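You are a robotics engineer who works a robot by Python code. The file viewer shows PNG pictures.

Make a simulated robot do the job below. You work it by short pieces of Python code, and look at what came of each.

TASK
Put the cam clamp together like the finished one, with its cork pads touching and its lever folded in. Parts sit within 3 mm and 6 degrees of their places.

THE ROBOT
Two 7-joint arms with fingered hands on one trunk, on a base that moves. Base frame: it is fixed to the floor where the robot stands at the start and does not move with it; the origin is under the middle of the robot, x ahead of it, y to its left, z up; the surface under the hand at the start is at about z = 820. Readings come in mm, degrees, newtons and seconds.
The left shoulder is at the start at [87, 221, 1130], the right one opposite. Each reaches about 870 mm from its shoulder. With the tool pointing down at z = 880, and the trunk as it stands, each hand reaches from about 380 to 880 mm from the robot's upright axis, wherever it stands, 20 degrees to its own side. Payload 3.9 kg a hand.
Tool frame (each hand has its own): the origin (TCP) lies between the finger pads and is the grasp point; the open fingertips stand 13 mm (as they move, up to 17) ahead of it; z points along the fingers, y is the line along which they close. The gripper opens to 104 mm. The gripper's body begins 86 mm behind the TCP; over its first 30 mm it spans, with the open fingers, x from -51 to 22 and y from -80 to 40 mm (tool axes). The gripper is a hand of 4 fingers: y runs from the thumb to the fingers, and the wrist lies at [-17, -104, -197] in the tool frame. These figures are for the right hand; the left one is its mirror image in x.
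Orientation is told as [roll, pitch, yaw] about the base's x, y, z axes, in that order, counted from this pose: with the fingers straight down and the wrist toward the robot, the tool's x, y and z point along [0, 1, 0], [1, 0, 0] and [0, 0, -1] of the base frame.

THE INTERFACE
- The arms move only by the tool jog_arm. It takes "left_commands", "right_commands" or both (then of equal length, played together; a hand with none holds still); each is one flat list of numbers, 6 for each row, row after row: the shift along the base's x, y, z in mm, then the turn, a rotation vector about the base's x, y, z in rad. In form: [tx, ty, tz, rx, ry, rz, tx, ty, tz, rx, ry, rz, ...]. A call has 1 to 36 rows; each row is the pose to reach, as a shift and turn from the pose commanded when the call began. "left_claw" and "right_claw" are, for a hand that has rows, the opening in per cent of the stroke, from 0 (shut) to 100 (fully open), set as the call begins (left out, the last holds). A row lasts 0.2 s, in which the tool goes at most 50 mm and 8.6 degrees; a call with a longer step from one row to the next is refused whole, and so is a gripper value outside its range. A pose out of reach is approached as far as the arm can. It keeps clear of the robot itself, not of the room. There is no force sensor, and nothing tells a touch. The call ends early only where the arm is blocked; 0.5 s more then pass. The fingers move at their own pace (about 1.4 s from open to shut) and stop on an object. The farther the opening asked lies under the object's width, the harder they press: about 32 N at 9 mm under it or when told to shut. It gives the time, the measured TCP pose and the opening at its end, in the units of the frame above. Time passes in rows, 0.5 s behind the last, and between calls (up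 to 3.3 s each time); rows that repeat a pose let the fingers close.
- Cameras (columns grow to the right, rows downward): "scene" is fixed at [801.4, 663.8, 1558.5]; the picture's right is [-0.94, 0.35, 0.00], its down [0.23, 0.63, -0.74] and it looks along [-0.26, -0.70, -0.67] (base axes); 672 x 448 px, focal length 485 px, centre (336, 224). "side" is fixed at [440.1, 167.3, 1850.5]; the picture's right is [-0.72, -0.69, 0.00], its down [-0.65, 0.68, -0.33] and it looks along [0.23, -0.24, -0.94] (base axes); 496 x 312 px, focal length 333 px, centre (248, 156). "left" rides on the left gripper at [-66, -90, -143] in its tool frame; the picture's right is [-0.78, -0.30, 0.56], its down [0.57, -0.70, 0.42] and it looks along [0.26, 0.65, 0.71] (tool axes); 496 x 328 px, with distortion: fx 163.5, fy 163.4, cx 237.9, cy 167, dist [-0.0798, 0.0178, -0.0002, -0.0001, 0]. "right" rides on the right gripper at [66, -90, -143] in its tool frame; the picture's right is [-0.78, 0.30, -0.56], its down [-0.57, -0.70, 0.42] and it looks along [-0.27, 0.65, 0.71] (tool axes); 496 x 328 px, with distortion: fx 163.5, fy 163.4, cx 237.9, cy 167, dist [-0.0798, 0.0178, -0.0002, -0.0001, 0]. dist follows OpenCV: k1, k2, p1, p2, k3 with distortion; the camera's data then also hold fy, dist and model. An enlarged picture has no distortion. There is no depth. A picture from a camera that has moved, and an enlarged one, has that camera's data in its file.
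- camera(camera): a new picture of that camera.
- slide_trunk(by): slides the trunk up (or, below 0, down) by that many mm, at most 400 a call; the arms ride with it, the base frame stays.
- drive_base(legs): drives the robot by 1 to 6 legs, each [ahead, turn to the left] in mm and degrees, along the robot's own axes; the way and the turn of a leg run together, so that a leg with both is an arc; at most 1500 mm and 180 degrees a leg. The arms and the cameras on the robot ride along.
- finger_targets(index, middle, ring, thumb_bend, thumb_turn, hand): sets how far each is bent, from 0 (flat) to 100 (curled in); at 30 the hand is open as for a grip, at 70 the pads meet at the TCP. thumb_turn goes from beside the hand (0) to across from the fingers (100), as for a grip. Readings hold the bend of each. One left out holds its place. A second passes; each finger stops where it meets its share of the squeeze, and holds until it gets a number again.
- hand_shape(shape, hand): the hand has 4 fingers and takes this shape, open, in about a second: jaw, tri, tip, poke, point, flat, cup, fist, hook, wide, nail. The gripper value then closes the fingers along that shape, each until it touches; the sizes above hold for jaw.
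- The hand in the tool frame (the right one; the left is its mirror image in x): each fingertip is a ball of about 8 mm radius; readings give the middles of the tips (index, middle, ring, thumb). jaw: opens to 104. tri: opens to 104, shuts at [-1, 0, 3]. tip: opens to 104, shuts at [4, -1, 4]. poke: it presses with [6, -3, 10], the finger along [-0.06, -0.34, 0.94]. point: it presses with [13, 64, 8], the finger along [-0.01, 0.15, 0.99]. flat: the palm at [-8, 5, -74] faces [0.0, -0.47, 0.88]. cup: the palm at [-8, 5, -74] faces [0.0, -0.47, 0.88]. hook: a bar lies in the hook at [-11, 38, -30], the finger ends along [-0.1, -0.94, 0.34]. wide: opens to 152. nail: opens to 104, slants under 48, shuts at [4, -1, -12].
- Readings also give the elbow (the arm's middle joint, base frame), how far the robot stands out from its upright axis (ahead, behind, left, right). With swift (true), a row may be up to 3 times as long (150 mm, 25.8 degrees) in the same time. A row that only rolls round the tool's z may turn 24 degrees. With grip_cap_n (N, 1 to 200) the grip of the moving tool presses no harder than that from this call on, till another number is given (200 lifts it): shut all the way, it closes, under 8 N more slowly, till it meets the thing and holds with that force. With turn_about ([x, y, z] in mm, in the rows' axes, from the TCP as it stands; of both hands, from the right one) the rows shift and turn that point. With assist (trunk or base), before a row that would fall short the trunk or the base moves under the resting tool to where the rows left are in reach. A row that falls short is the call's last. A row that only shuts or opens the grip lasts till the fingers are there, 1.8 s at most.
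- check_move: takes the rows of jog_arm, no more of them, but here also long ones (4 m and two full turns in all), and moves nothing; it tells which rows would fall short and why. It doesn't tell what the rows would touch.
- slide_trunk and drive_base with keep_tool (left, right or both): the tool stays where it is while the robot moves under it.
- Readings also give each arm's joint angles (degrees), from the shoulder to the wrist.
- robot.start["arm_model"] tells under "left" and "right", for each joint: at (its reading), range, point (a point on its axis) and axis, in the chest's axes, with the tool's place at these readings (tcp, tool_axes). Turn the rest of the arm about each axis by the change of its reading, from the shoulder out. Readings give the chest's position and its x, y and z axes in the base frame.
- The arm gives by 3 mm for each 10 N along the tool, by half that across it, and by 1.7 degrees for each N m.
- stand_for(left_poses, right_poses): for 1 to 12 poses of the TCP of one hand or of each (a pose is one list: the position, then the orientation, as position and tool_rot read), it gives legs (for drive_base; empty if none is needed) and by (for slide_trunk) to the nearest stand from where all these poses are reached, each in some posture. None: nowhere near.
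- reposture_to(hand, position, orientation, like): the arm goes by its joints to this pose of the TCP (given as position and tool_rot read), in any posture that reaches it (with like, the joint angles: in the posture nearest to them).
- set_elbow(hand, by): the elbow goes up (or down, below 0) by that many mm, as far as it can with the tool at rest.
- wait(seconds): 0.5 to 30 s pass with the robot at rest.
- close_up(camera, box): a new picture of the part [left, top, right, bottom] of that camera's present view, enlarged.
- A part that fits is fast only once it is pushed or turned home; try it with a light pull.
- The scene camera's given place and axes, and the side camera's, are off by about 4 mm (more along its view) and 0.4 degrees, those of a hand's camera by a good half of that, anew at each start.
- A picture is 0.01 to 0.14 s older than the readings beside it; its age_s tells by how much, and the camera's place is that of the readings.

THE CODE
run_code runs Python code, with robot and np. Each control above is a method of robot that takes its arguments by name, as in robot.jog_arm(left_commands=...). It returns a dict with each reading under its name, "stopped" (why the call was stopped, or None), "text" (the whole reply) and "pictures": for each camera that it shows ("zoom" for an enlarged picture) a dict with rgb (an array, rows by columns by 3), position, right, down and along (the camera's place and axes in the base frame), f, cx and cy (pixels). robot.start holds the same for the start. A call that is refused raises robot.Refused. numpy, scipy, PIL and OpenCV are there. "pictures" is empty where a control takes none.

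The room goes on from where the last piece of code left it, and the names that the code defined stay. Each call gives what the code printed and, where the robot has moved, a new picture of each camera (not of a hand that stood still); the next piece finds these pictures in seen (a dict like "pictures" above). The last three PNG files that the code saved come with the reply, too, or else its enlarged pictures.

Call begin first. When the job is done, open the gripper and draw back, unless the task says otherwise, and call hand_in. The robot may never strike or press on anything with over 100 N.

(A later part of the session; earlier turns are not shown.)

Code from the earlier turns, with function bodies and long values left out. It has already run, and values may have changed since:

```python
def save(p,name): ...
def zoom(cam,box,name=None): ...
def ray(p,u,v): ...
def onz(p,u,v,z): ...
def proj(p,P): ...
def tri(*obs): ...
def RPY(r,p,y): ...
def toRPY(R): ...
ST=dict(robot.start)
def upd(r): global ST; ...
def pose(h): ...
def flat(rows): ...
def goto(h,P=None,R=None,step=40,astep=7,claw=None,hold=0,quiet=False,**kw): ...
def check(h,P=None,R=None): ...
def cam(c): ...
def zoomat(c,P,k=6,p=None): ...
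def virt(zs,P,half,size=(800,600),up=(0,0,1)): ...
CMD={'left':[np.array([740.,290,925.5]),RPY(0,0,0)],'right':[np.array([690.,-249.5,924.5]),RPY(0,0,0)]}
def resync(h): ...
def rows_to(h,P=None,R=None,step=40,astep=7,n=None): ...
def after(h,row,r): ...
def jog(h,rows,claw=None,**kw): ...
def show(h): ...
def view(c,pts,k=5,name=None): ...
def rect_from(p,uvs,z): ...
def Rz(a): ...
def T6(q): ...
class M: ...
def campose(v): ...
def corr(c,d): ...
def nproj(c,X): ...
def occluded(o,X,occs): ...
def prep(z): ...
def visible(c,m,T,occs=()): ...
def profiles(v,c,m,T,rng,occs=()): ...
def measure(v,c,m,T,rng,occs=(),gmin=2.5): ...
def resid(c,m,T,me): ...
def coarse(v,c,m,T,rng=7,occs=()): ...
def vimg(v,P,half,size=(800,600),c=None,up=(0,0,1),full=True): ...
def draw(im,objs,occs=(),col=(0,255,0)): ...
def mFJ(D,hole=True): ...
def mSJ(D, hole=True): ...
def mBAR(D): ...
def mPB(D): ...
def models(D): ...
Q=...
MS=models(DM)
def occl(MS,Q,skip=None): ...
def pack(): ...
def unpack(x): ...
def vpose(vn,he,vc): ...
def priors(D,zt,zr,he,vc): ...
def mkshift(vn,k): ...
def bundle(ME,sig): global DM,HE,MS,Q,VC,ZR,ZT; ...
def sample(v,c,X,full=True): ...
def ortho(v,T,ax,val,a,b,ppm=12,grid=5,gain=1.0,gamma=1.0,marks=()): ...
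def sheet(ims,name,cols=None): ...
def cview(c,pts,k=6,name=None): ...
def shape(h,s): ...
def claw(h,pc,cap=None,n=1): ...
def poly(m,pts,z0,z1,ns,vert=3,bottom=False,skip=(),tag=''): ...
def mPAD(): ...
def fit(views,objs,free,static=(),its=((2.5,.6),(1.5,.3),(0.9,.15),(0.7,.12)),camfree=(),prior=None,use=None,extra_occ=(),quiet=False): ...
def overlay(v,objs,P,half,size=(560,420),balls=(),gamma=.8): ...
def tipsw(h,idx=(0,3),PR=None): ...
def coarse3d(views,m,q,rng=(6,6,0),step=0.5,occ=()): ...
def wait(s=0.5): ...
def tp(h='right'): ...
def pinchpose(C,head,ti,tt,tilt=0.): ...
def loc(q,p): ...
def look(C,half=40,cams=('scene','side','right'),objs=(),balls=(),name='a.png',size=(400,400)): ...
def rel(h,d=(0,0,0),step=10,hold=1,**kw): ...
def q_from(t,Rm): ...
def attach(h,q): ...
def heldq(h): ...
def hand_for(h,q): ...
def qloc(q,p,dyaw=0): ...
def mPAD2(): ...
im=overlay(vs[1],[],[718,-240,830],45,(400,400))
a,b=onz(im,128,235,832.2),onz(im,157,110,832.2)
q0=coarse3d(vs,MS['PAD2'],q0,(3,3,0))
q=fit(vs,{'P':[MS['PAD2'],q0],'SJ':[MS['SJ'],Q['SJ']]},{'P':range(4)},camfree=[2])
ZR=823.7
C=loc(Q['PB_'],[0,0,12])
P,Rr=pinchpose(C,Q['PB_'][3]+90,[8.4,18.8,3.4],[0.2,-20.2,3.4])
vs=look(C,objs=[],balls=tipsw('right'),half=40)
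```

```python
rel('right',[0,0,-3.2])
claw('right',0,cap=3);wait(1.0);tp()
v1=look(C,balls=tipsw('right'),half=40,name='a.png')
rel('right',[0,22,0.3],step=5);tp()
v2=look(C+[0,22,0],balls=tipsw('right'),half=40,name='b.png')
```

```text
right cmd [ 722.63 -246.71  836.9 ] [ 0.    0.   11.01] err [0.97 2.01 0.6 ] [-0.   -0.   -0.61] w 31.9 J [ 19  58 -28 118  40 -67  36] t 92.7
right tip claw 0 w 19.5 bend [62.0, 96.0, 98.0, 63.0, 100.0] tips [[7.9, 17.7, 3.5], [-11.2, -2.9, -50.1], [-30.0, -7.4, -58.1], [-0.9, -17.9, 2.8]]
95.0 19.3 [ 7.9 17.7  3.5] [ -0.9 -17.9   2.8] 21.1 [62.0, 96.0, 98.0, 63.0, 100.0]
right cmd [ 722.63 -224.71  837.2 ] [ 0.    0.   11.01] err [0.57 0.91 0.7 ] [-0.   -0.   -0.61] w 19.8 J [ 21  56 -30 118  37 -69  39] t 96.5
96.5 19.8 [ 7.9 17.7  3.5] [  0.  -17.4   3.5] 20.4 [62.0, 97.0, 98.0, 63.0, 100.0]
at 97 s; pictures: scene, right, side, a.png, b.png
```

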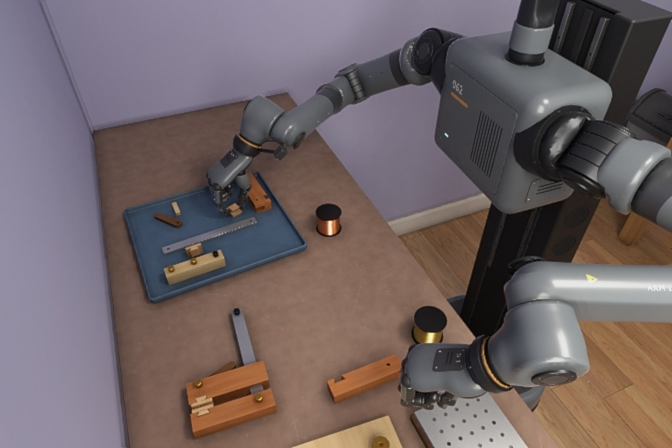

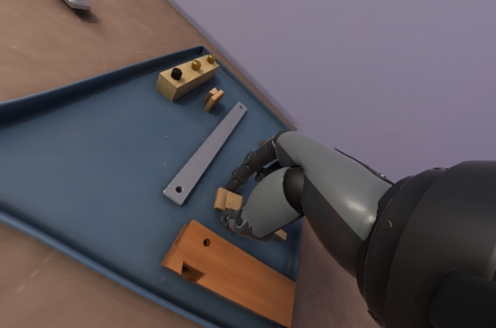

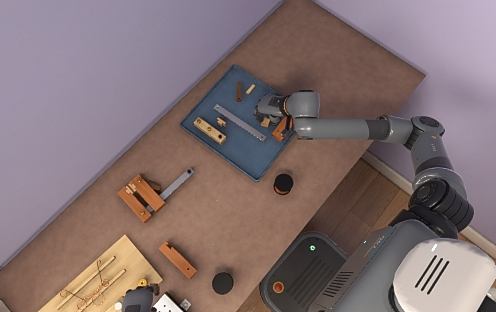

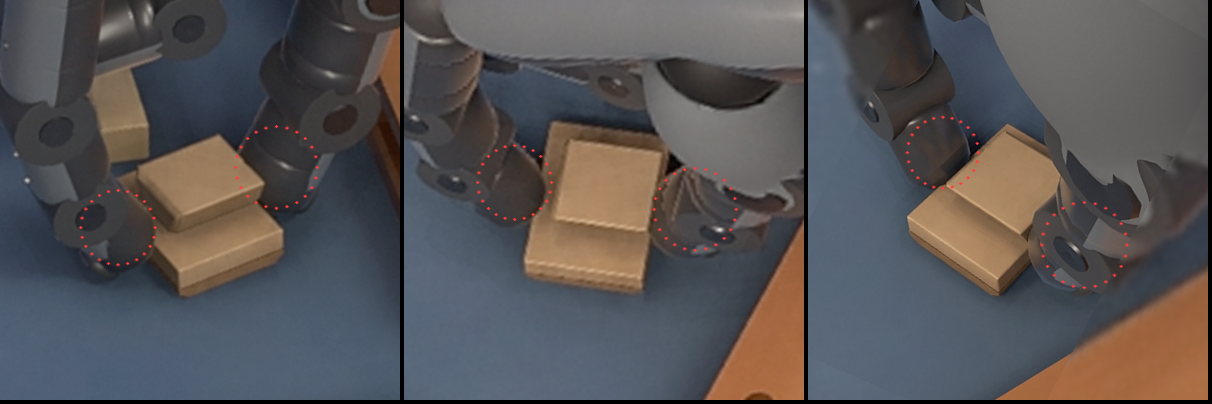

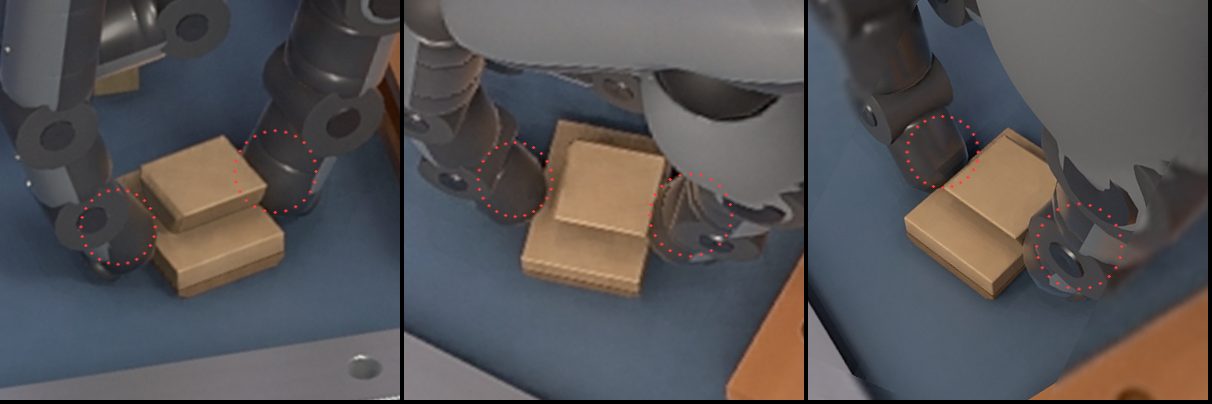

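```python
def fitpad(vs,q0,mk='PAD2',anchors=None,camfree=(2,),quiet=False,its=((2.0,.6),(1.3,.3),(0.9,.15),(0.7,.12))):
    o={'P':[MS[mk],q0]};o.update(anchors or {})
    return fit(vs,o,{'P':range(6)},camfree=list(camfree),quiet=quiet,its=its)['P']
AN={'SJ':[MS['SJ'],Q['SJ']]}
q0=coarse3d(v2,MS['PAD2'],Q['PB_']+[0,22,0,0,0,0],(2.5,2.5,1.5));qa=fitpad(v2,q0,anchors=AN)
rel('right',[0,0,3],step=1.5);tp()
v3=look(C+[0,22,3],name=None);qb=fitpad(v3,coarse3d(v3,MS['PAD2'],qa+[0,0,2,0,0,0],(2,2,2)),anchors=AN)
wait(4);tp()
v4=look(C+[0,22,3],name='a.png');qc=fitpad(v4,qb,anchors=AN)
```

```text
scene:P 57/104 | scene:SJ 31/145 | side:P 63/103 | side:SJ 32/145 | right:P 71/107 | 
  P [ 733.89 -215.72  831.68  -66.37   87.86   -1.35] sd [0.05 0.09 0.13 0.34 0.37 0.45]
  cam right [ 0.21  0.25 -1.01 -0.03  0.03 -0.03]
right cmd [ 722.63 -224.71  840.2 ] [ 0.    0.   11.01] err [1.67 1.21 0.  ] [ 0.02 -0.1  -0.61] w 19.5 J [ 21  56 -30 118  38 -70  39] t 97.2
97.2 19.5 [ 8.6 15.7  4.3] [ -0.6 -17.3   2.8] 18.7 [63.0, 97.0, 98.0, 63.0, 100.0]
scene:P 64/104 | scene:SJ 35/145 | side:P 68/107 | side:SJ 29/145 | right:P 55/105 | 
  P [ 735.08 -214.99  831.12  -66.     78.42   -0.81] sd [0.05 0.1  0.14 0.29 0.39 0.33]
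  cam right [ 0.65  0.81 -1.43 -0.04  0.05 -0.03]
101.2 19.6 [ 8.6 15.7  4.3] [  0.9 -16.1   2.4] 17.2 [63.0, 97.0, 98.0, 63.0, 100.0]
scene:P 61/104 | scene:SJ 30/145 | side:P 75/107 | side:SJ 29/145 | right:P 73/105 | 
  P [ 735.17 -214.96  830.94  -65.54   77.45   -0.45] sd [0.05 0.09 0.13 0.27 0.32 0.32]
  cam right [ 0.6   1.34 -1.61 -0.08  0.06 -0.02]
at 101 s; pictures: scene, right, side, a.png
```

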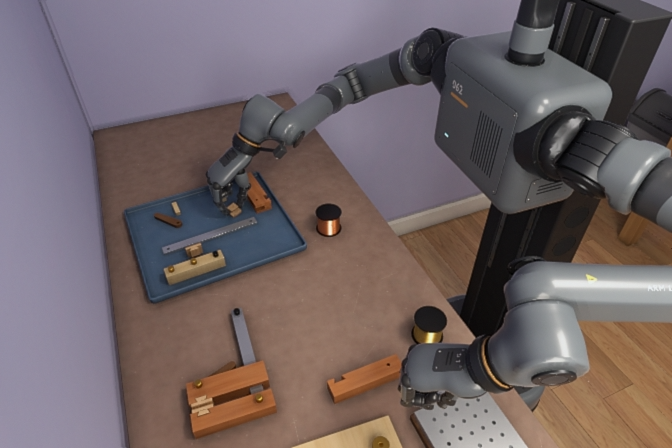

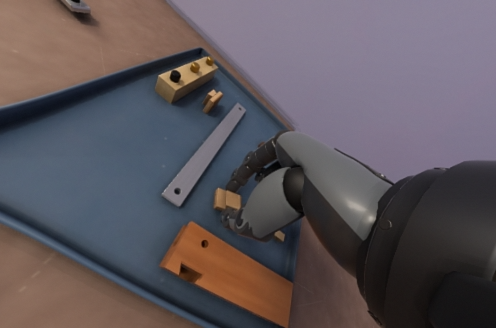

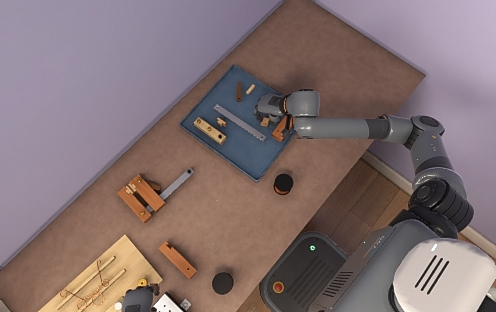

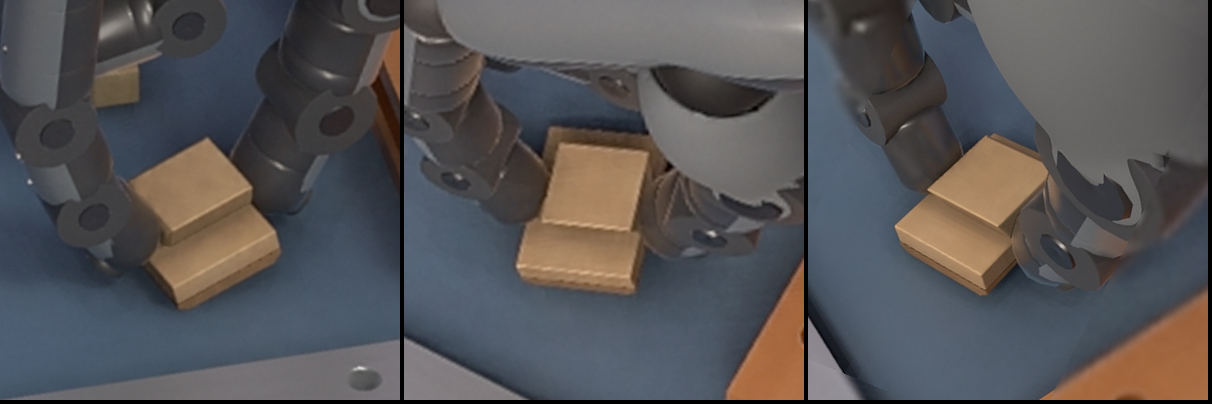

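```python
rel('right',[0,0,-3],step=1.5)
jog('right',[[0]*6],claw=30);wait(0.5);tp()
rel('right',[0,0,45],step=12,hold=0)
shape('right','nail');jog('right',[[0]*6],claw=40);wait(1.0);tp()
vs=look(C+[0,22,0],name=None)
q0=coarse3d(vs,MS['PAD2'],np.r_[qa[:2],831.6,qa[3],90,0],(4,4,0))
q=fit(vs,{'P':[MS['PAD2'],q0],'SJ':[MS['SJ'],Q['SJ']]},{'P':range(4)},camfree=[2]);Q['PB_']=q['P']
sheet([overlay(v,[[MS['PAD2'],q['P']]],C+[0,22,0],45,(400,400)) for v in vs],'a.png')
```

```text
right cmd [ 722.63 -224.71  837.2 ] [ 0.    0.   11.01] err [1.07 0.81 2.3 ] [ 0.14 -0.18 -0.61] w 20.0 J [ 21  56 -30 118  38 -69  38] t 101.9
103.9 32.6 [ 9.  22.9  3.6] [  0.7 -24.2   2.5] 32.2 [59.0, 93.0, 95.0, 58.0, 100.0]
right cmd [ 722.63 -224.71  882.2 ] [ 0.    0.   11.01] err [1.87 0.91 0.5 ] [-0.   -0.   -0.61] w 32.6 J [ 24  58 -27 121  42 -74  39] t 105.2
108.8 41.5 [ 10.1  26.7 -12.4] [  0.2 -29.5 -13.1] 41.5 [65.0, 93.0, 95.0, 42.0, 100.0]
scene:P 73/104 | scene:SJ 37/145 | side:P 70/103 | side:SJ 31/145 | right:P 94/107 | 
  P [ 734.09 -215.73  831.52  -67.08   90.      0.  ] sd [0.04 0.08 0.1  0.16]
  cam right [-0.03  0.78 -1.21 -0.08 -0.01  0.02]
at 109 s; pictures: scene, right, side, a.png
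```

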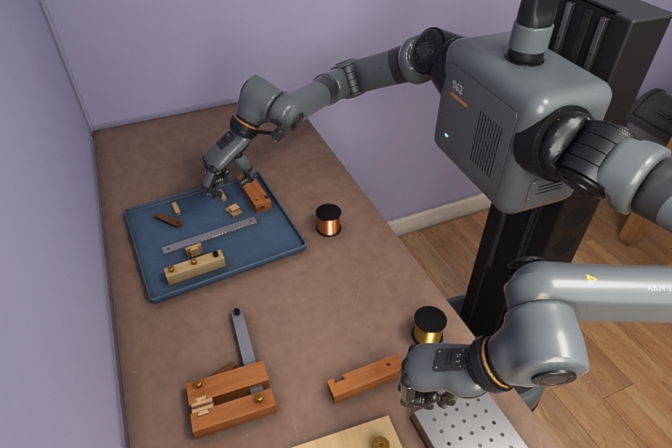

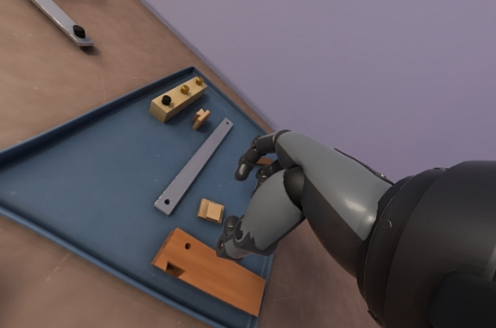

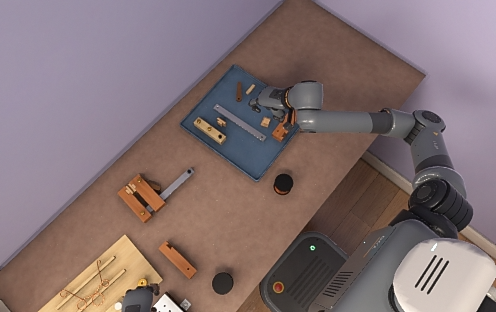

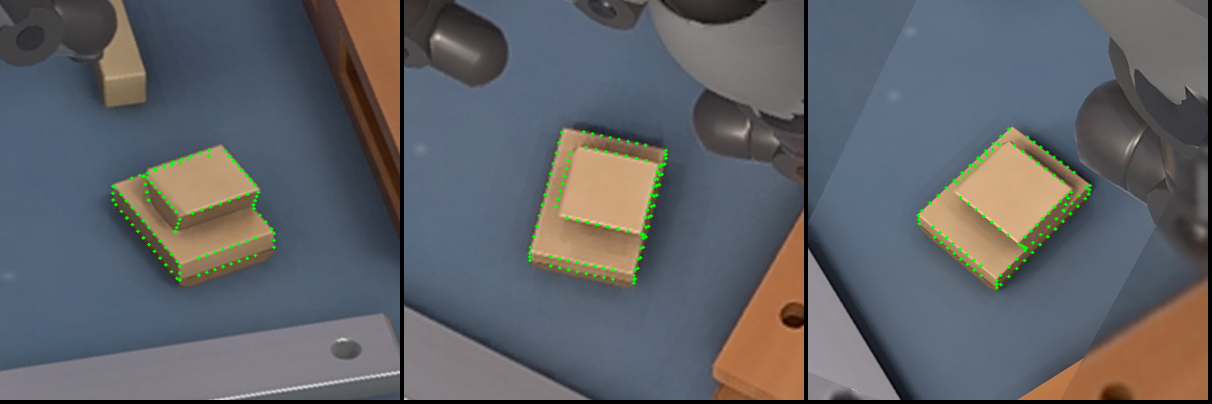

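```python
shape('right','tip');jog('right',[[0]*6],claw=31);wait(1.0);tp()
C=loc(Q['PB_'],[0,0,12]);C[2]=ZR+10.0
TI24,TT24=[8.4,18.8,3.4],[0.2,-20.2,3.4]
P,Rr=pinchpose(C,Q['PB_'][3]+90,TI24,TT24)
goto('right',P+[0,0,20],Rr,step=15)
goto('right',P+[0,0,-0.2],Rr,step=5,hold=1)
claw('right',0,cap=3);wait(0.5);tp()
P,Rr=pinchpose([785,-220,ZR+10],7.6,TI24,TT24);goto('right',P,Rr,step=6);tp()
rel('right',[0,-24,0],step=6);tp()
jog('right',[[0]*6],claw=30);wait(0.5)
rel('right',[0,0,45],step=12,hold=0)
shape('right','nail');jog('right',[[0]*6],claw=40);wait(1.0);tp()
vs=look([785,-244,830],name=None)
q0=coarse3d(vs,MS['PAD2'],[785+12,-244+1.6,831.6,-82.4,90,0],(4,4,0))
q=fit(vs,{'P':[MS['PAD2'],q0]},{'P':range(4)},camfree=[2]);Q['PB_']=q['P']
sheet([overlay(v,[[MS['PAD2'],q['P']]],[785,-244,830],45,(400,400)) for v in vs],'a.png')
```

```text
112.7 33.2 [ 9.  22.8  3.7] [  0.7 -25.8   2.9] 33.7 [59.0, 93.0, 95.0, 57.0, 100.0]
right cmd [ 724.18 -224.64  857.1 ] [ 0.    0.   11.05] err [ 0.62  1.24 -0.2 ] [-0.   -0.   -0.65] w 33.2 J [ 22  56 -28 119  40 -71  38] t 113.5
right cmd [ 724.18 -224.64  836.9 ] [ 0.    0.   11.05] err [ 2.02  0.64 -0.2 ] [-0.   -0.   -0.65] w 33.2 J [ 21  55 -30 118  38 -69  38] t 114.8
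right tip claw 0 w 21.7 bend [63.0, 94.0, 96.0, 61.0, 100.0] tips [[7.8, 17.7, 4.2], [-10.6, -3.8, -47.6], [-30.4, -7.0, -56.2], [0.4, -19.1, 3.1]]
116.4 19.3 [ 7.5 16.1  4.9] [ -0.9 -19.    2.9] 20.5 [63.0, 96.0, 98.0, 62.0, 100.0]
right cmd [ 784.98 -224.39  837.1 ] [ 0.    0.   -4.27] err [0.72 1.19 1.1 ] [ 0.03  0.4  -0.23] w 17.1 J [ 32  46 -34 104  30 -76  49] t 119.1
119.1 17.1 [ 7.5 16.1  4.9] [ -0.8 -19.8   2.9] 21.3 [63.0, 97.0, 99.0, 63.0, 100.0]
right cmd [ 784.98 -248.39  837.1 ] [ 0.    0.   -4.27] err [ 1.12  0.09 -0.3 ] [ 0.03  0.4  -0.13] w 17.1 J [ 30  49 -33 104  32 -74  48] t 120.2
120.2 17.1 [ 7.5 16.1  4.9] [ -0.8 -19.8   2.9] 21.3 [63.0, 97.0, 99.0, 63.0, 100.0]
right cmd [ 784.98 -248.39  882.1 ] [ 0.    0.   -4.27] err [-1.18 -0.21  0.3 ] [-0.07  0.41 -0.13] w 31.0 J [ 33  51 -30 107  36 -79  47] t 123.4
127.4 42.3 [  9.8  27.8 -11.9] [  0.7 -29.6 -13.2] 42.5 [64.0, 93.0, 95.0, 42.0, 100.0]
scene:P 61/104 | side:P 69/103 | right:P 95/107 | 
  P [ 795.91 -241.75  831.64  -81.83   90.      0.  ] sd [0.04 0.09 0.11 0.17]
  cam right [ 0.98  0.4  -1.34 -0.06  0.03  0.  ]
at 127 s; pictures: scene, right, side, a.png
```

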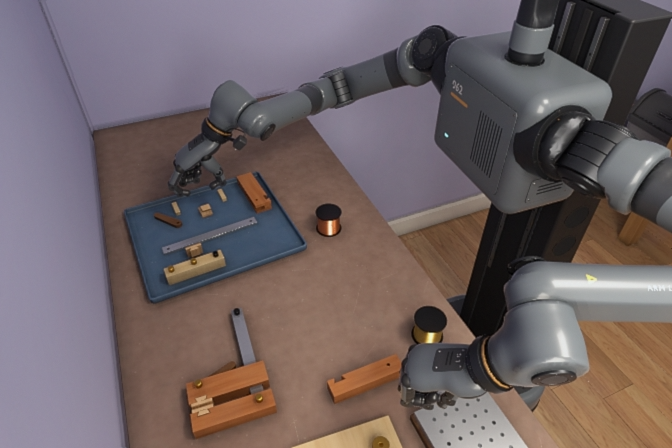

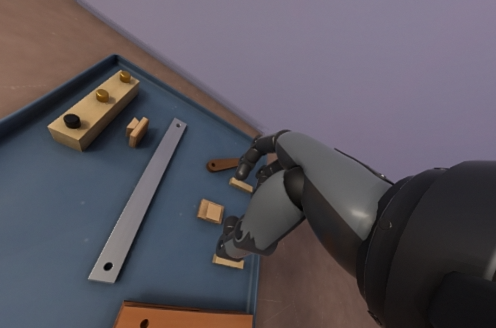

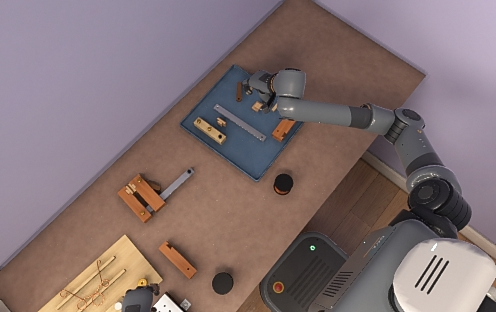

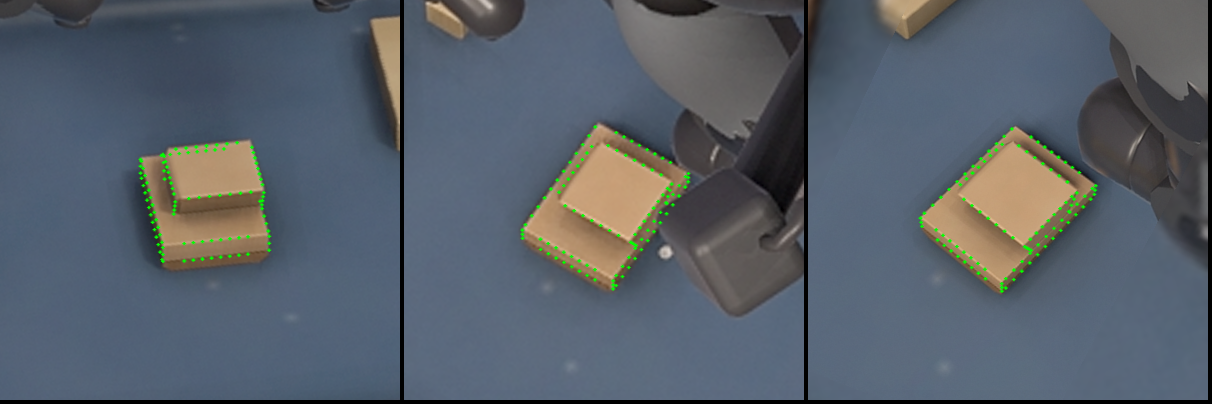

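```python
C=loc(Q['PB_'],[0,0,12.3]);C[2]=ZR+9.0
NI32,NT32=[9.2,22.3,-12.4],[1.2,-24.9,-12.4]
P,Rr=pinchpose(C,Q['PB_'][3]+180,NI32,NT32);print(P,toRPY(Rr));check('right',P,Rr)
goto('right',P+[0,0,55],Rr)
goto('right',P+[0,0,3],Rr,step=10,hold=1)
vs=look(C,balls=tipsw('right'),half=50)
```

```text
[ 789.03 -242.73  820.3 ] [ 0.    0.   88.55]
every row is in reach
right fingertips at the last pose, as now bent (base frame): [[781.0, -214.0, 832.0], [801.0, -246.0, 867.0], [820.0, -250.0, 875.0], [788.0, -272.0, 834.0]]
right cmd [ 789.03 -242.73  875.3 ] [ 0.    0.   88.55] err [3.47 0.03 1.3 ] [ 0.09 -0.3  -0.05] w 42.3 J [ 52  46 -28  70  94 -90 -66] t 130.6
right cmd [ 789.03 -242.73  823.3 ] [ 0.    0.   88.55] err [-0.03  0.73 -1.2 ] [-0.11 -0.2  -0.35] w 42.3 J [ 49  43 -29  67  92 -86 -69] t 132.2
at 132 s; pictures: scene, right, side, a.png
```

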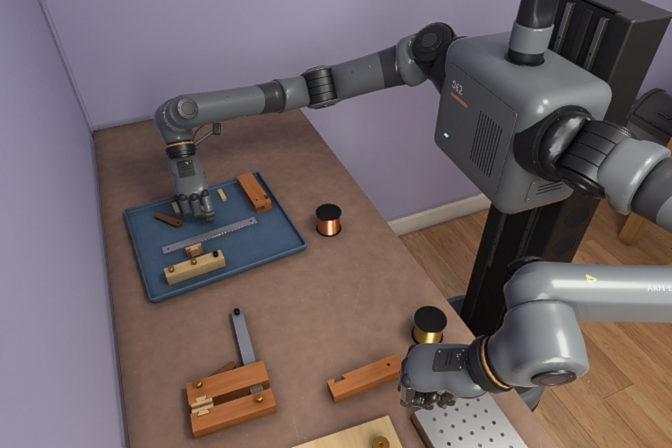

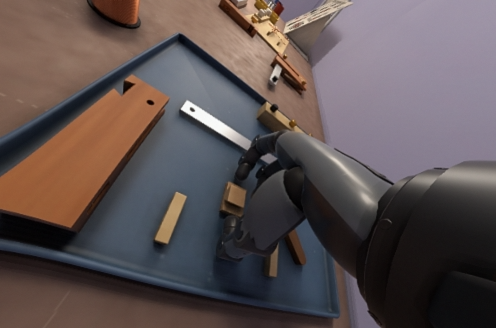

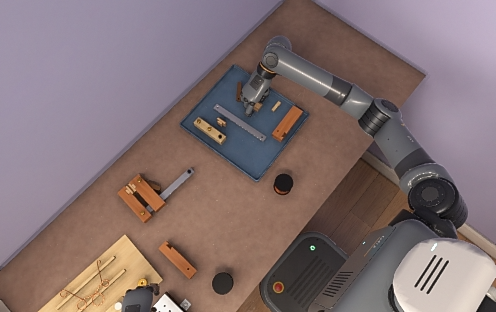

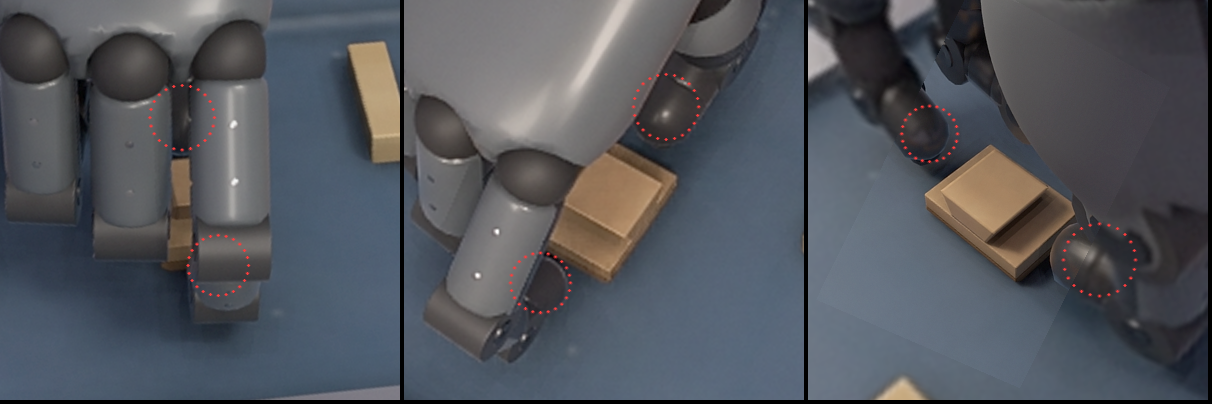

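```python
rel('right',[0,0,-3.8],step=2);tp()
claw('right',0,cap=5);wait(1.0);tp()
v1=look(C,half=35,name='a.png')
rel('right',[0,0,5],step=2.5);tp();wait(1.5);tp()
v2=look(C+[0,0,5],half=35,name='b.png')
```

```text
right cmd [ 789.03 -242.73  819.5 ] [ 0.    0.   88.55] err [0.77 0.83 0.1 ] [-0.11 -0.2  -0.35] w 42.3 J [ 49  43 -29  67  91 -86 -70] t 133.0
133.0 42.3 [  9.8  27.8 -11.9] [  0.7 -29.6 -13.2] 42.5 [64.0, 93.0, 95.0, 42.0, 100.0]
right nail claw 0 w 28.3 bend [71.0, 94.0, 96.0, 50.0, 100.0] tips [[8.8, 20.4, -11.7], [-10.9, -2.8, -48.2], [-29.9, -6.6, -55.4], [0.1, -24.2, -13.0]]
135.1 25.9 [  9.5  19.7 -10.6] [ -0.3 -23.4 -12.8] 28.7 [71.0, 99.0, 100.0, 50.0, 100.0]
right cmd [ 789.03 -242.73  824.5 ] [ 0.    0.   88.55] err [1.07 0.03 0.7 ] [-0.11 -0.2  -0.25] w 25.9 J [ 49  43 -29  67  92 -86 -69] t 135.9
135.9 25.9 [  9.5  19.7 -10.6] [ -0.3 -23.4 -12.8] 28.7 [71.0, 99.0, 100.0, 50.0, 100.0]
137.4 25.9 [  9.5  19.7 -10.6] [ -0.3 -23.4 -12.8] 28.7 [71.0, 99.0, 100.0, 50.0, 100.0]
at 137 s; pictures: scene, right, side, a.png, b.png
```

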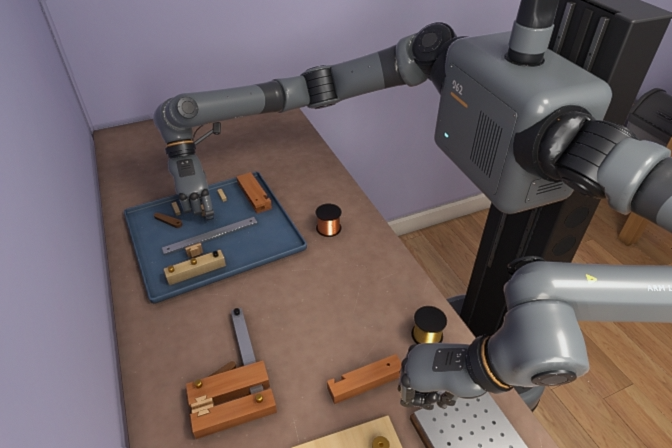

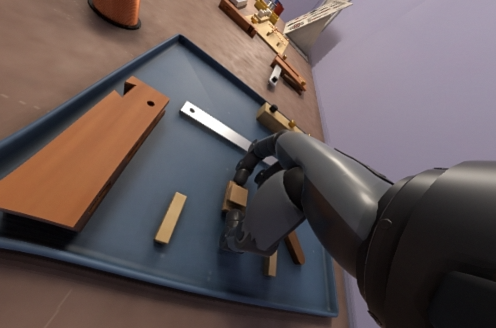

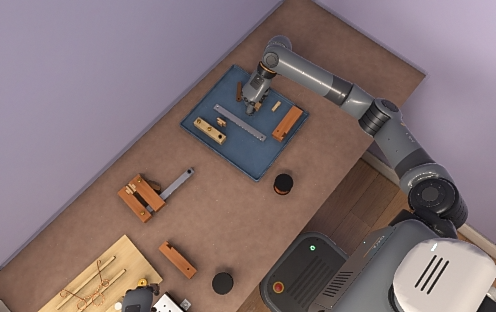

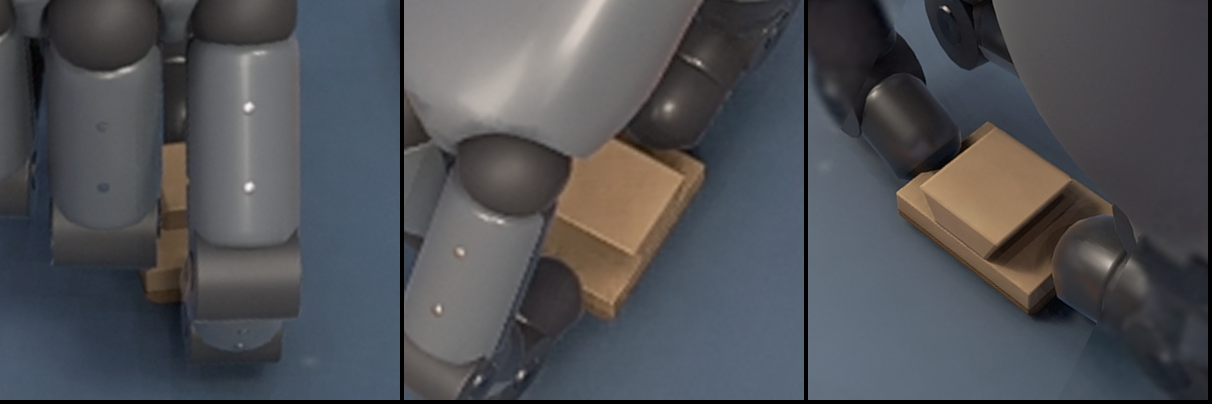

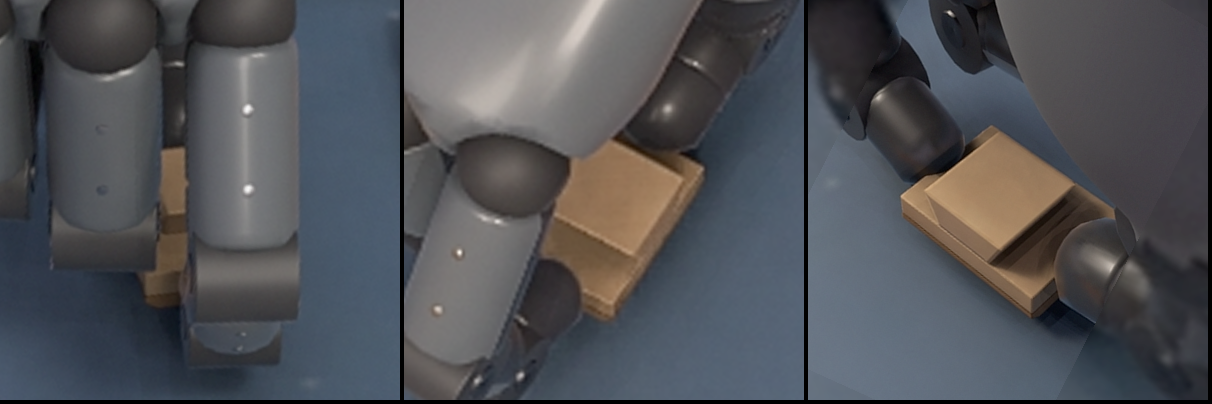

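```python
qh=fitpad(v2[1:],coarse3d(v2[1:],MS['PAD2'],Q['PB_']+[0,0,5,0,0,0],(2,2,2)),camfree=[1]);attach('right',qh)
rel('right',[0,0,5],step=2.5);tp()
ctr=loc(Q['BAR'],[72,0,0]);print(ctr)
tq=np.array([0,0,ZR+5.7+8+3.5,Q['BAR'][3]-90,90,0]);tq[:2]=ctr[:2]-(T6(tq)[1]@[0,0,12])[:2]
P,Rr=hand_for('right',tq);print(P,toRPY(Rr),CMD['right'][0])
goto('right',P,Rr,step=8,hold=1);tp()
vs=look(loc(tq,[0,0,12]),half=45,objs=[[MS['PAD2'],tq],[MS['BAR'],Q['BAR']]])
```

```text
side:P 52/103 | right:P 74/107 | 
  P [ 796.87 -241.63  833.97  -80.63   90.77    1.06] sd [0.38 0.47 1.12 0.43 0.35 0.67]
  cam right [-0.43  0.68 -1.81 -0.05 -0.04 -0.01]
right cmd [ 789.03 -242.73  829.5 ] [ 0.    0.   88.55] err [0.37 0.83 0.3 ] [-0.11 -0.2  -0.35] w 26.8 J [ 49  44 -29  67  92 -87 -69] t 138.3
138.3 26.8 [  8.7  20.5 -12.8] [ -0.3 -23.4 -12.8] 29.2 [71.0, 99.0, 100.0, 50.0, 100.0]
[ 765.57 -161.38  824.2 ]
[ 769.47 -160.68  831.53] [ 0.63  0.81 86.06] [ 789.03 -242.73  829.5 ]
right cmd [ 769.47 -160.68  831.53] [ 0.63  0.81 86.06] err [1.63 0.28 0.07] [-0.09 -0.02 -0.36] w 25.6 J [ 47  42 -33  81  88 -81 -53] t 140.9
140.9 25.6 [  9.4  17.6 -12.3] [  0.9 -23.9 -12. ] 26.8 [72.0, 99.0, 100.0, 50.0, 100.0]
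at 141 s; pictures: scene, right, side, a.png
```

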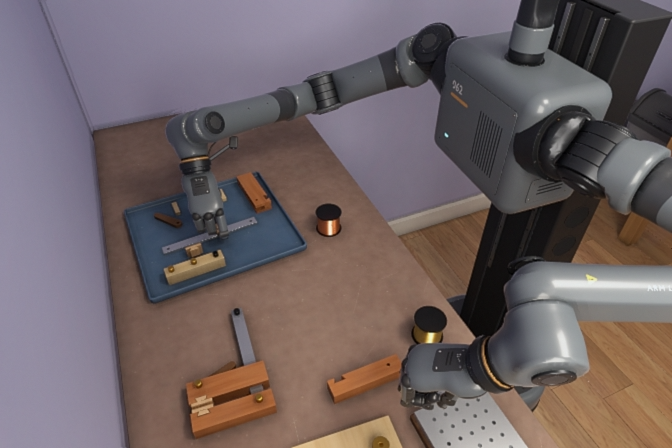

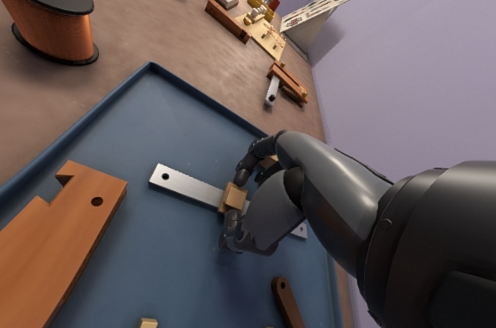

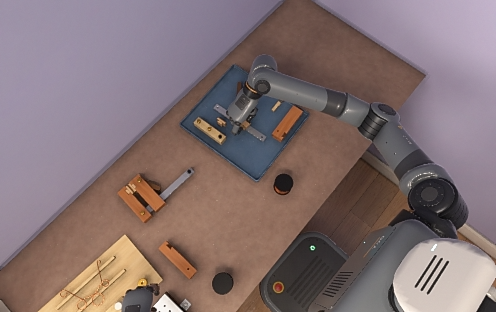

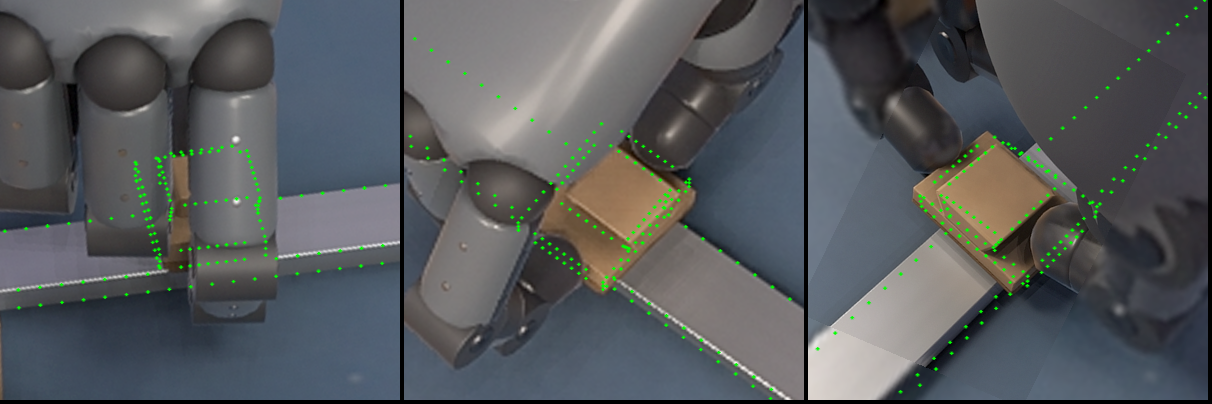

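```python
rel('right',[0,0,-5.0],step=2);tp()
jog('right',[[0]*6],claw=42);wait(0.5);tp()
rel('right',[0,0,25],step=8,hold=0)
goto('right',[740,-230,930],RPY(0,0,40))
vs=look(ctr+[0,0,10],name=None)
q0=coarse3d(vs,MS['PAD2'],tq+[0,0,-3.5,0,0,0],(4,4,0))
q=fit(vs,{'P':[MS['PAD2'],q0],'BAR':[MS['BAR'],Q['BAR']]},{'P':range(6),'BAR':[0,1,3]},camfree=[2]);Q['PB_']=q['P']
sheet([overlay(v,[[MS['PAD2'],q['P']]],ctr+[0,0,10],40,(400,400)) for v in vs],'a.png')
```

```text
right cmd [ 769.47 -160.68  826.53] [ 0.63  0.81 86.06] err [-0.87 -0.32  3.47] [-0.1  -0.12 -0.46] w 26.4 J [ 47  42 -33  80  88 -81 -54] t 141.8
141.8 26.4 [  8.3  19.3 -12. ] [  0.9 -23.4 -13.1] 27.8 [72.0, 99.0, 100.0, 50.0, 100.0]
143.8 43.4 [  9.9  28.  -12. ] [  1.2 -30.5 -13.2] 43.6 [64.0, 93.0, 95.0, 41.0, 100.0]
right cmd [ 769.47 -160.68  851.53] [ 0.63  0.81 86.06] err [ 1.13  1.68 -0.83] [-0.18  0.18 -0.36] w 43.4 J [ 48  42 -32  82  89 -83 -52] t 145.0
right cmd [ 740. -230.  930.] [ 0.  0. 40.] err [-0.6 -0.1  1.6] [ 0.01  0.14 -0.6 ] w 43.4 J [ 33  61 -21 112  72 -72   2] t 146.8
scene:P 74/105 | scene:BAR 135/147 | side:P 71/107 | side:BAR 137/155 | right:P 71/107 | right:BAR 100/108 | 
  P [ 776.2  -158.75  837.59  -83.69   89.78   -1.11] sd [0.04 0.06 0.11 0.31 0.28 0.47]
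  BAR [ 694.32 -168.94  824.2     7.32    0.      0.  ] sd [0.05 0.04 0.02]
  cam right [ 0.76  0.51 -1.43 -0.03  0.07  0.01]
at 147 s; pictures: scene, right, side, a.png
```

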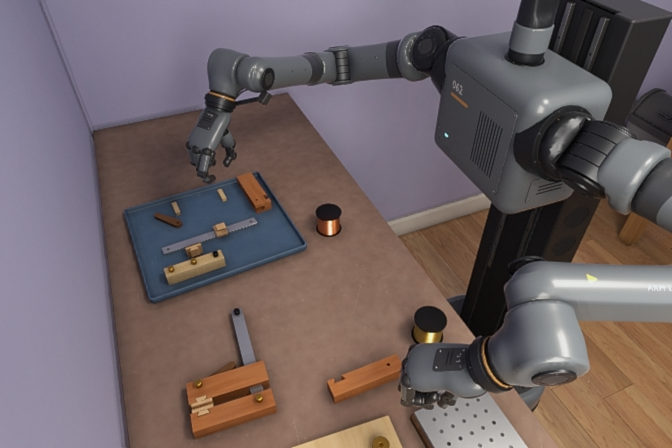

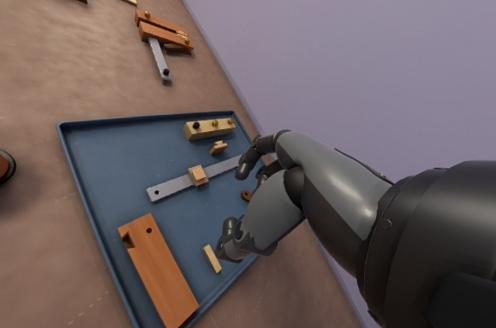

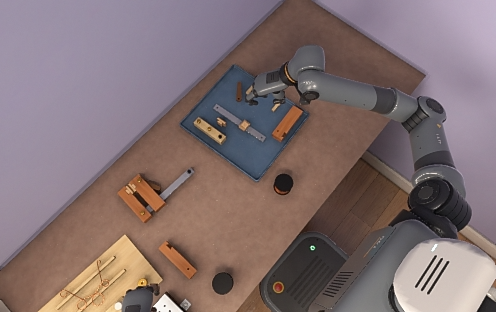

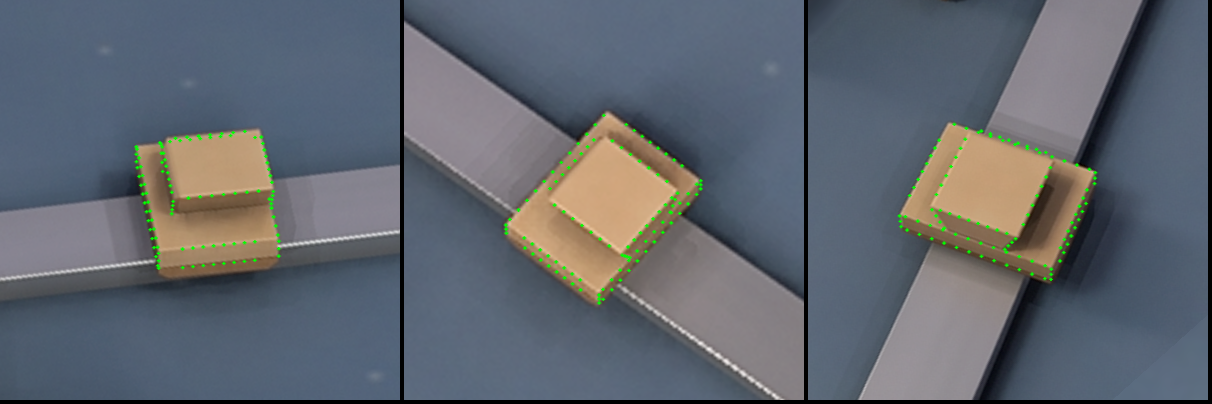

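```python
Q['BAR']=q['BAR']
goto('right',[720,-470,1000],RPY(0,0,20))
shape('left','tri');jog('left',[[0]*6],claw=44);wait(1.0);print(ST['left_grip_width'],ST['left_fingertips'])
Q['SJ']=np.r_[Q['SJ'][:2],823.8,Q['SJ'][3],0,0]
GS=loc(Q['SJ'],[21,-19,18.3]);RS=RPY(0,0,Q['SJ'][3]-90);PS=GS-RS@[0.9,-1.2,3.9];print(GS,PS)
goto('left',[680,150,960],RPY(0,0,-30))
check('left',PS+[0,0,60],RS)
```

```text
right cmd [ 720. -470. 1000.] [ 0.  0. 20.] err [ 0.7  0.4 -0.2] [ 0.   0.  -0.4] w 43.4 J [ 18  77   4  97  85 -76  -7] t 148.8
44.1 [[-10.2, 29.8, 3.4], [11.4, 30.9, 4.3], [30.3, -6.4, -53.3], [-0.5, -31.3, 3.2]]
[ 670.05 -282.4   842.1 ] [ 671.35 -283.16  846.  ]
left cmd [680. 150. 960.] [  0.   0. -30.] err [-1.3  1.3 -2.9] [0.05 0.09 0.1 ] w 43.9 J [-45 140  43 126  85 -26  46] t 154.2
left hand would fall short: row 3, 4, 5, 6, 7, 8, 9, 10, 11 (row 3: joint 1, 2 at its end (1 is at the shoulder); short by 36.0 mm and 3.0 degrees; another posture of the arm reaches the last pose; with assist the robot looks for a place from which the rows are in reach)
left fingertips at the last pose, as now bent (base frame): [[702.0, -289.0, 901.0], [700.0, -269.0, 901.0], [660.0, -254.0, 959.0], [640.0, -286.0, 902.0]]
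at 154 s; pictures: scene, right, left, side
```

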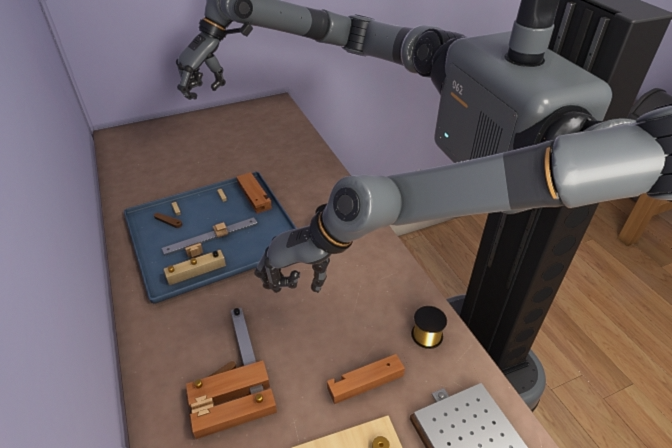

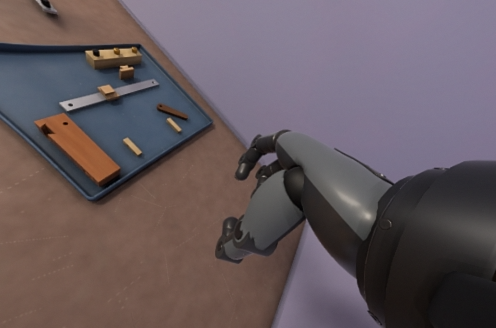

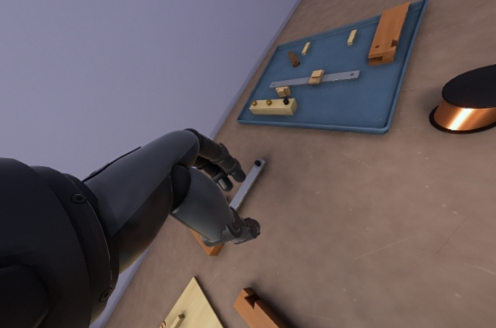

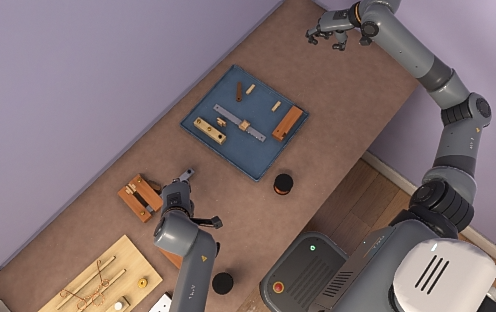

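```python
def repost(h,P,rpy,like):
    r=upd(robot.reposture_to(hand=h,position=[float(x) for x in P],orientation=[float(x) for x in rpy],like=[float(x) for x in like]))
    CMD[h]=[np.array(P,float),RPY(*rpy)];show(h);print(ST[h+'_elbow'])
repost('left',[690,160,1020],[0,0,-20],[53,50,-30,115,55,-85,30])
check('left',PS+[0,0,60],RS)
```

```text
left cmd [ 690.  160. 1020.] [  0.   0. -20.] err [-0.3 -0.7 -1.1] [ 0.   0.  -0.1] w 43.9 J [ 47  71 -31 130  67 -79  44] t 157.5
[386.1, 467.4, 1096.1]
every row is in reach
left fingertips at the last pose, as now bent (base frame): [[703.0, -290.0, 902.0], [701.0, -269.0, 902.0], [661.0, -254.0, 960.0], [640.0, -287.0, 903.0]]
at 158 s; pictures: scene, left, side
```

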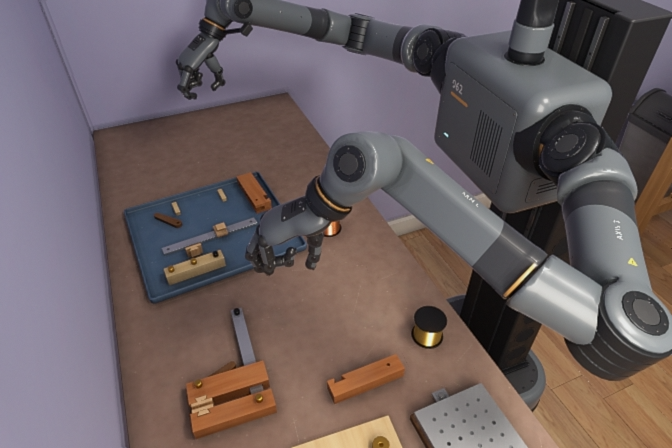

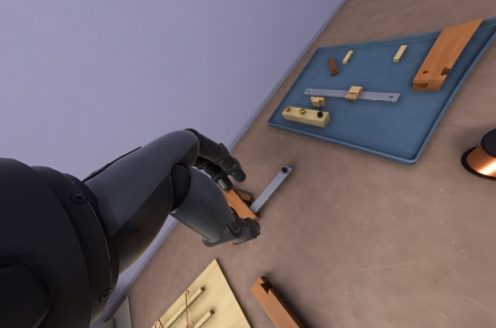

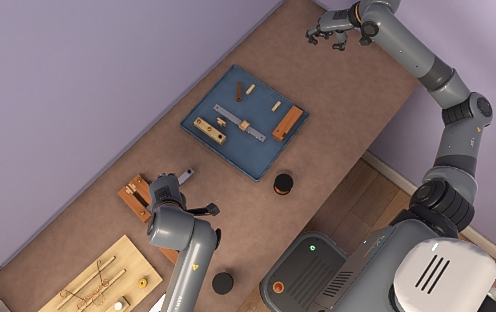

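```python
goto('right',[760,-510,1000],RPY(0,0,20))
goto('left',PS+[0,0,75],RS)
goto('left',PS+[0,0,19],RS,step=15,hold=1)
vs=look(GS+[0,0,12],half=55,cams=('scene','side','left','right'),objs=[[MS['SJ'],Q['SJ']]],balls=tipsw('left',(0,1,3)),name=None)
sheet([overlay(v,[[MS['SJ'],Q['SJ']]],GS+[0,0,12],55,(480,400),tipsw('left',(0,1,3))) for v in vs],'a.png',2)
```

```text
right cmd [ 760. -510. 1000.] [ 0.  0. 20.] err [ 2.7  0.4 -0.9] [-0.  -0.  -0.4] w 43.4 J [ 33  73  -7  80  84 -77 -16] t 158.5
left cmd [ 671.35 -283.16  921.  ] [0.   0.   6.42] err [-0.85 -1.14  0.8 ] [-0.01  0.1   0.18] w 43.9 J [ 92 -10 -77  63  49 -89  98] t 161.5
left cmd [ 671.35 -283.16  865.  ] [0.   0.   6.42] err [-0.65 -0.54 -0.6 ] [-0.1  -0.01 -0.12] w 43.9 J [ 96 -10 -92  62  60 -78 106] t 163.0
at 163 s; pictures: scene, right, left, side, a.png
```

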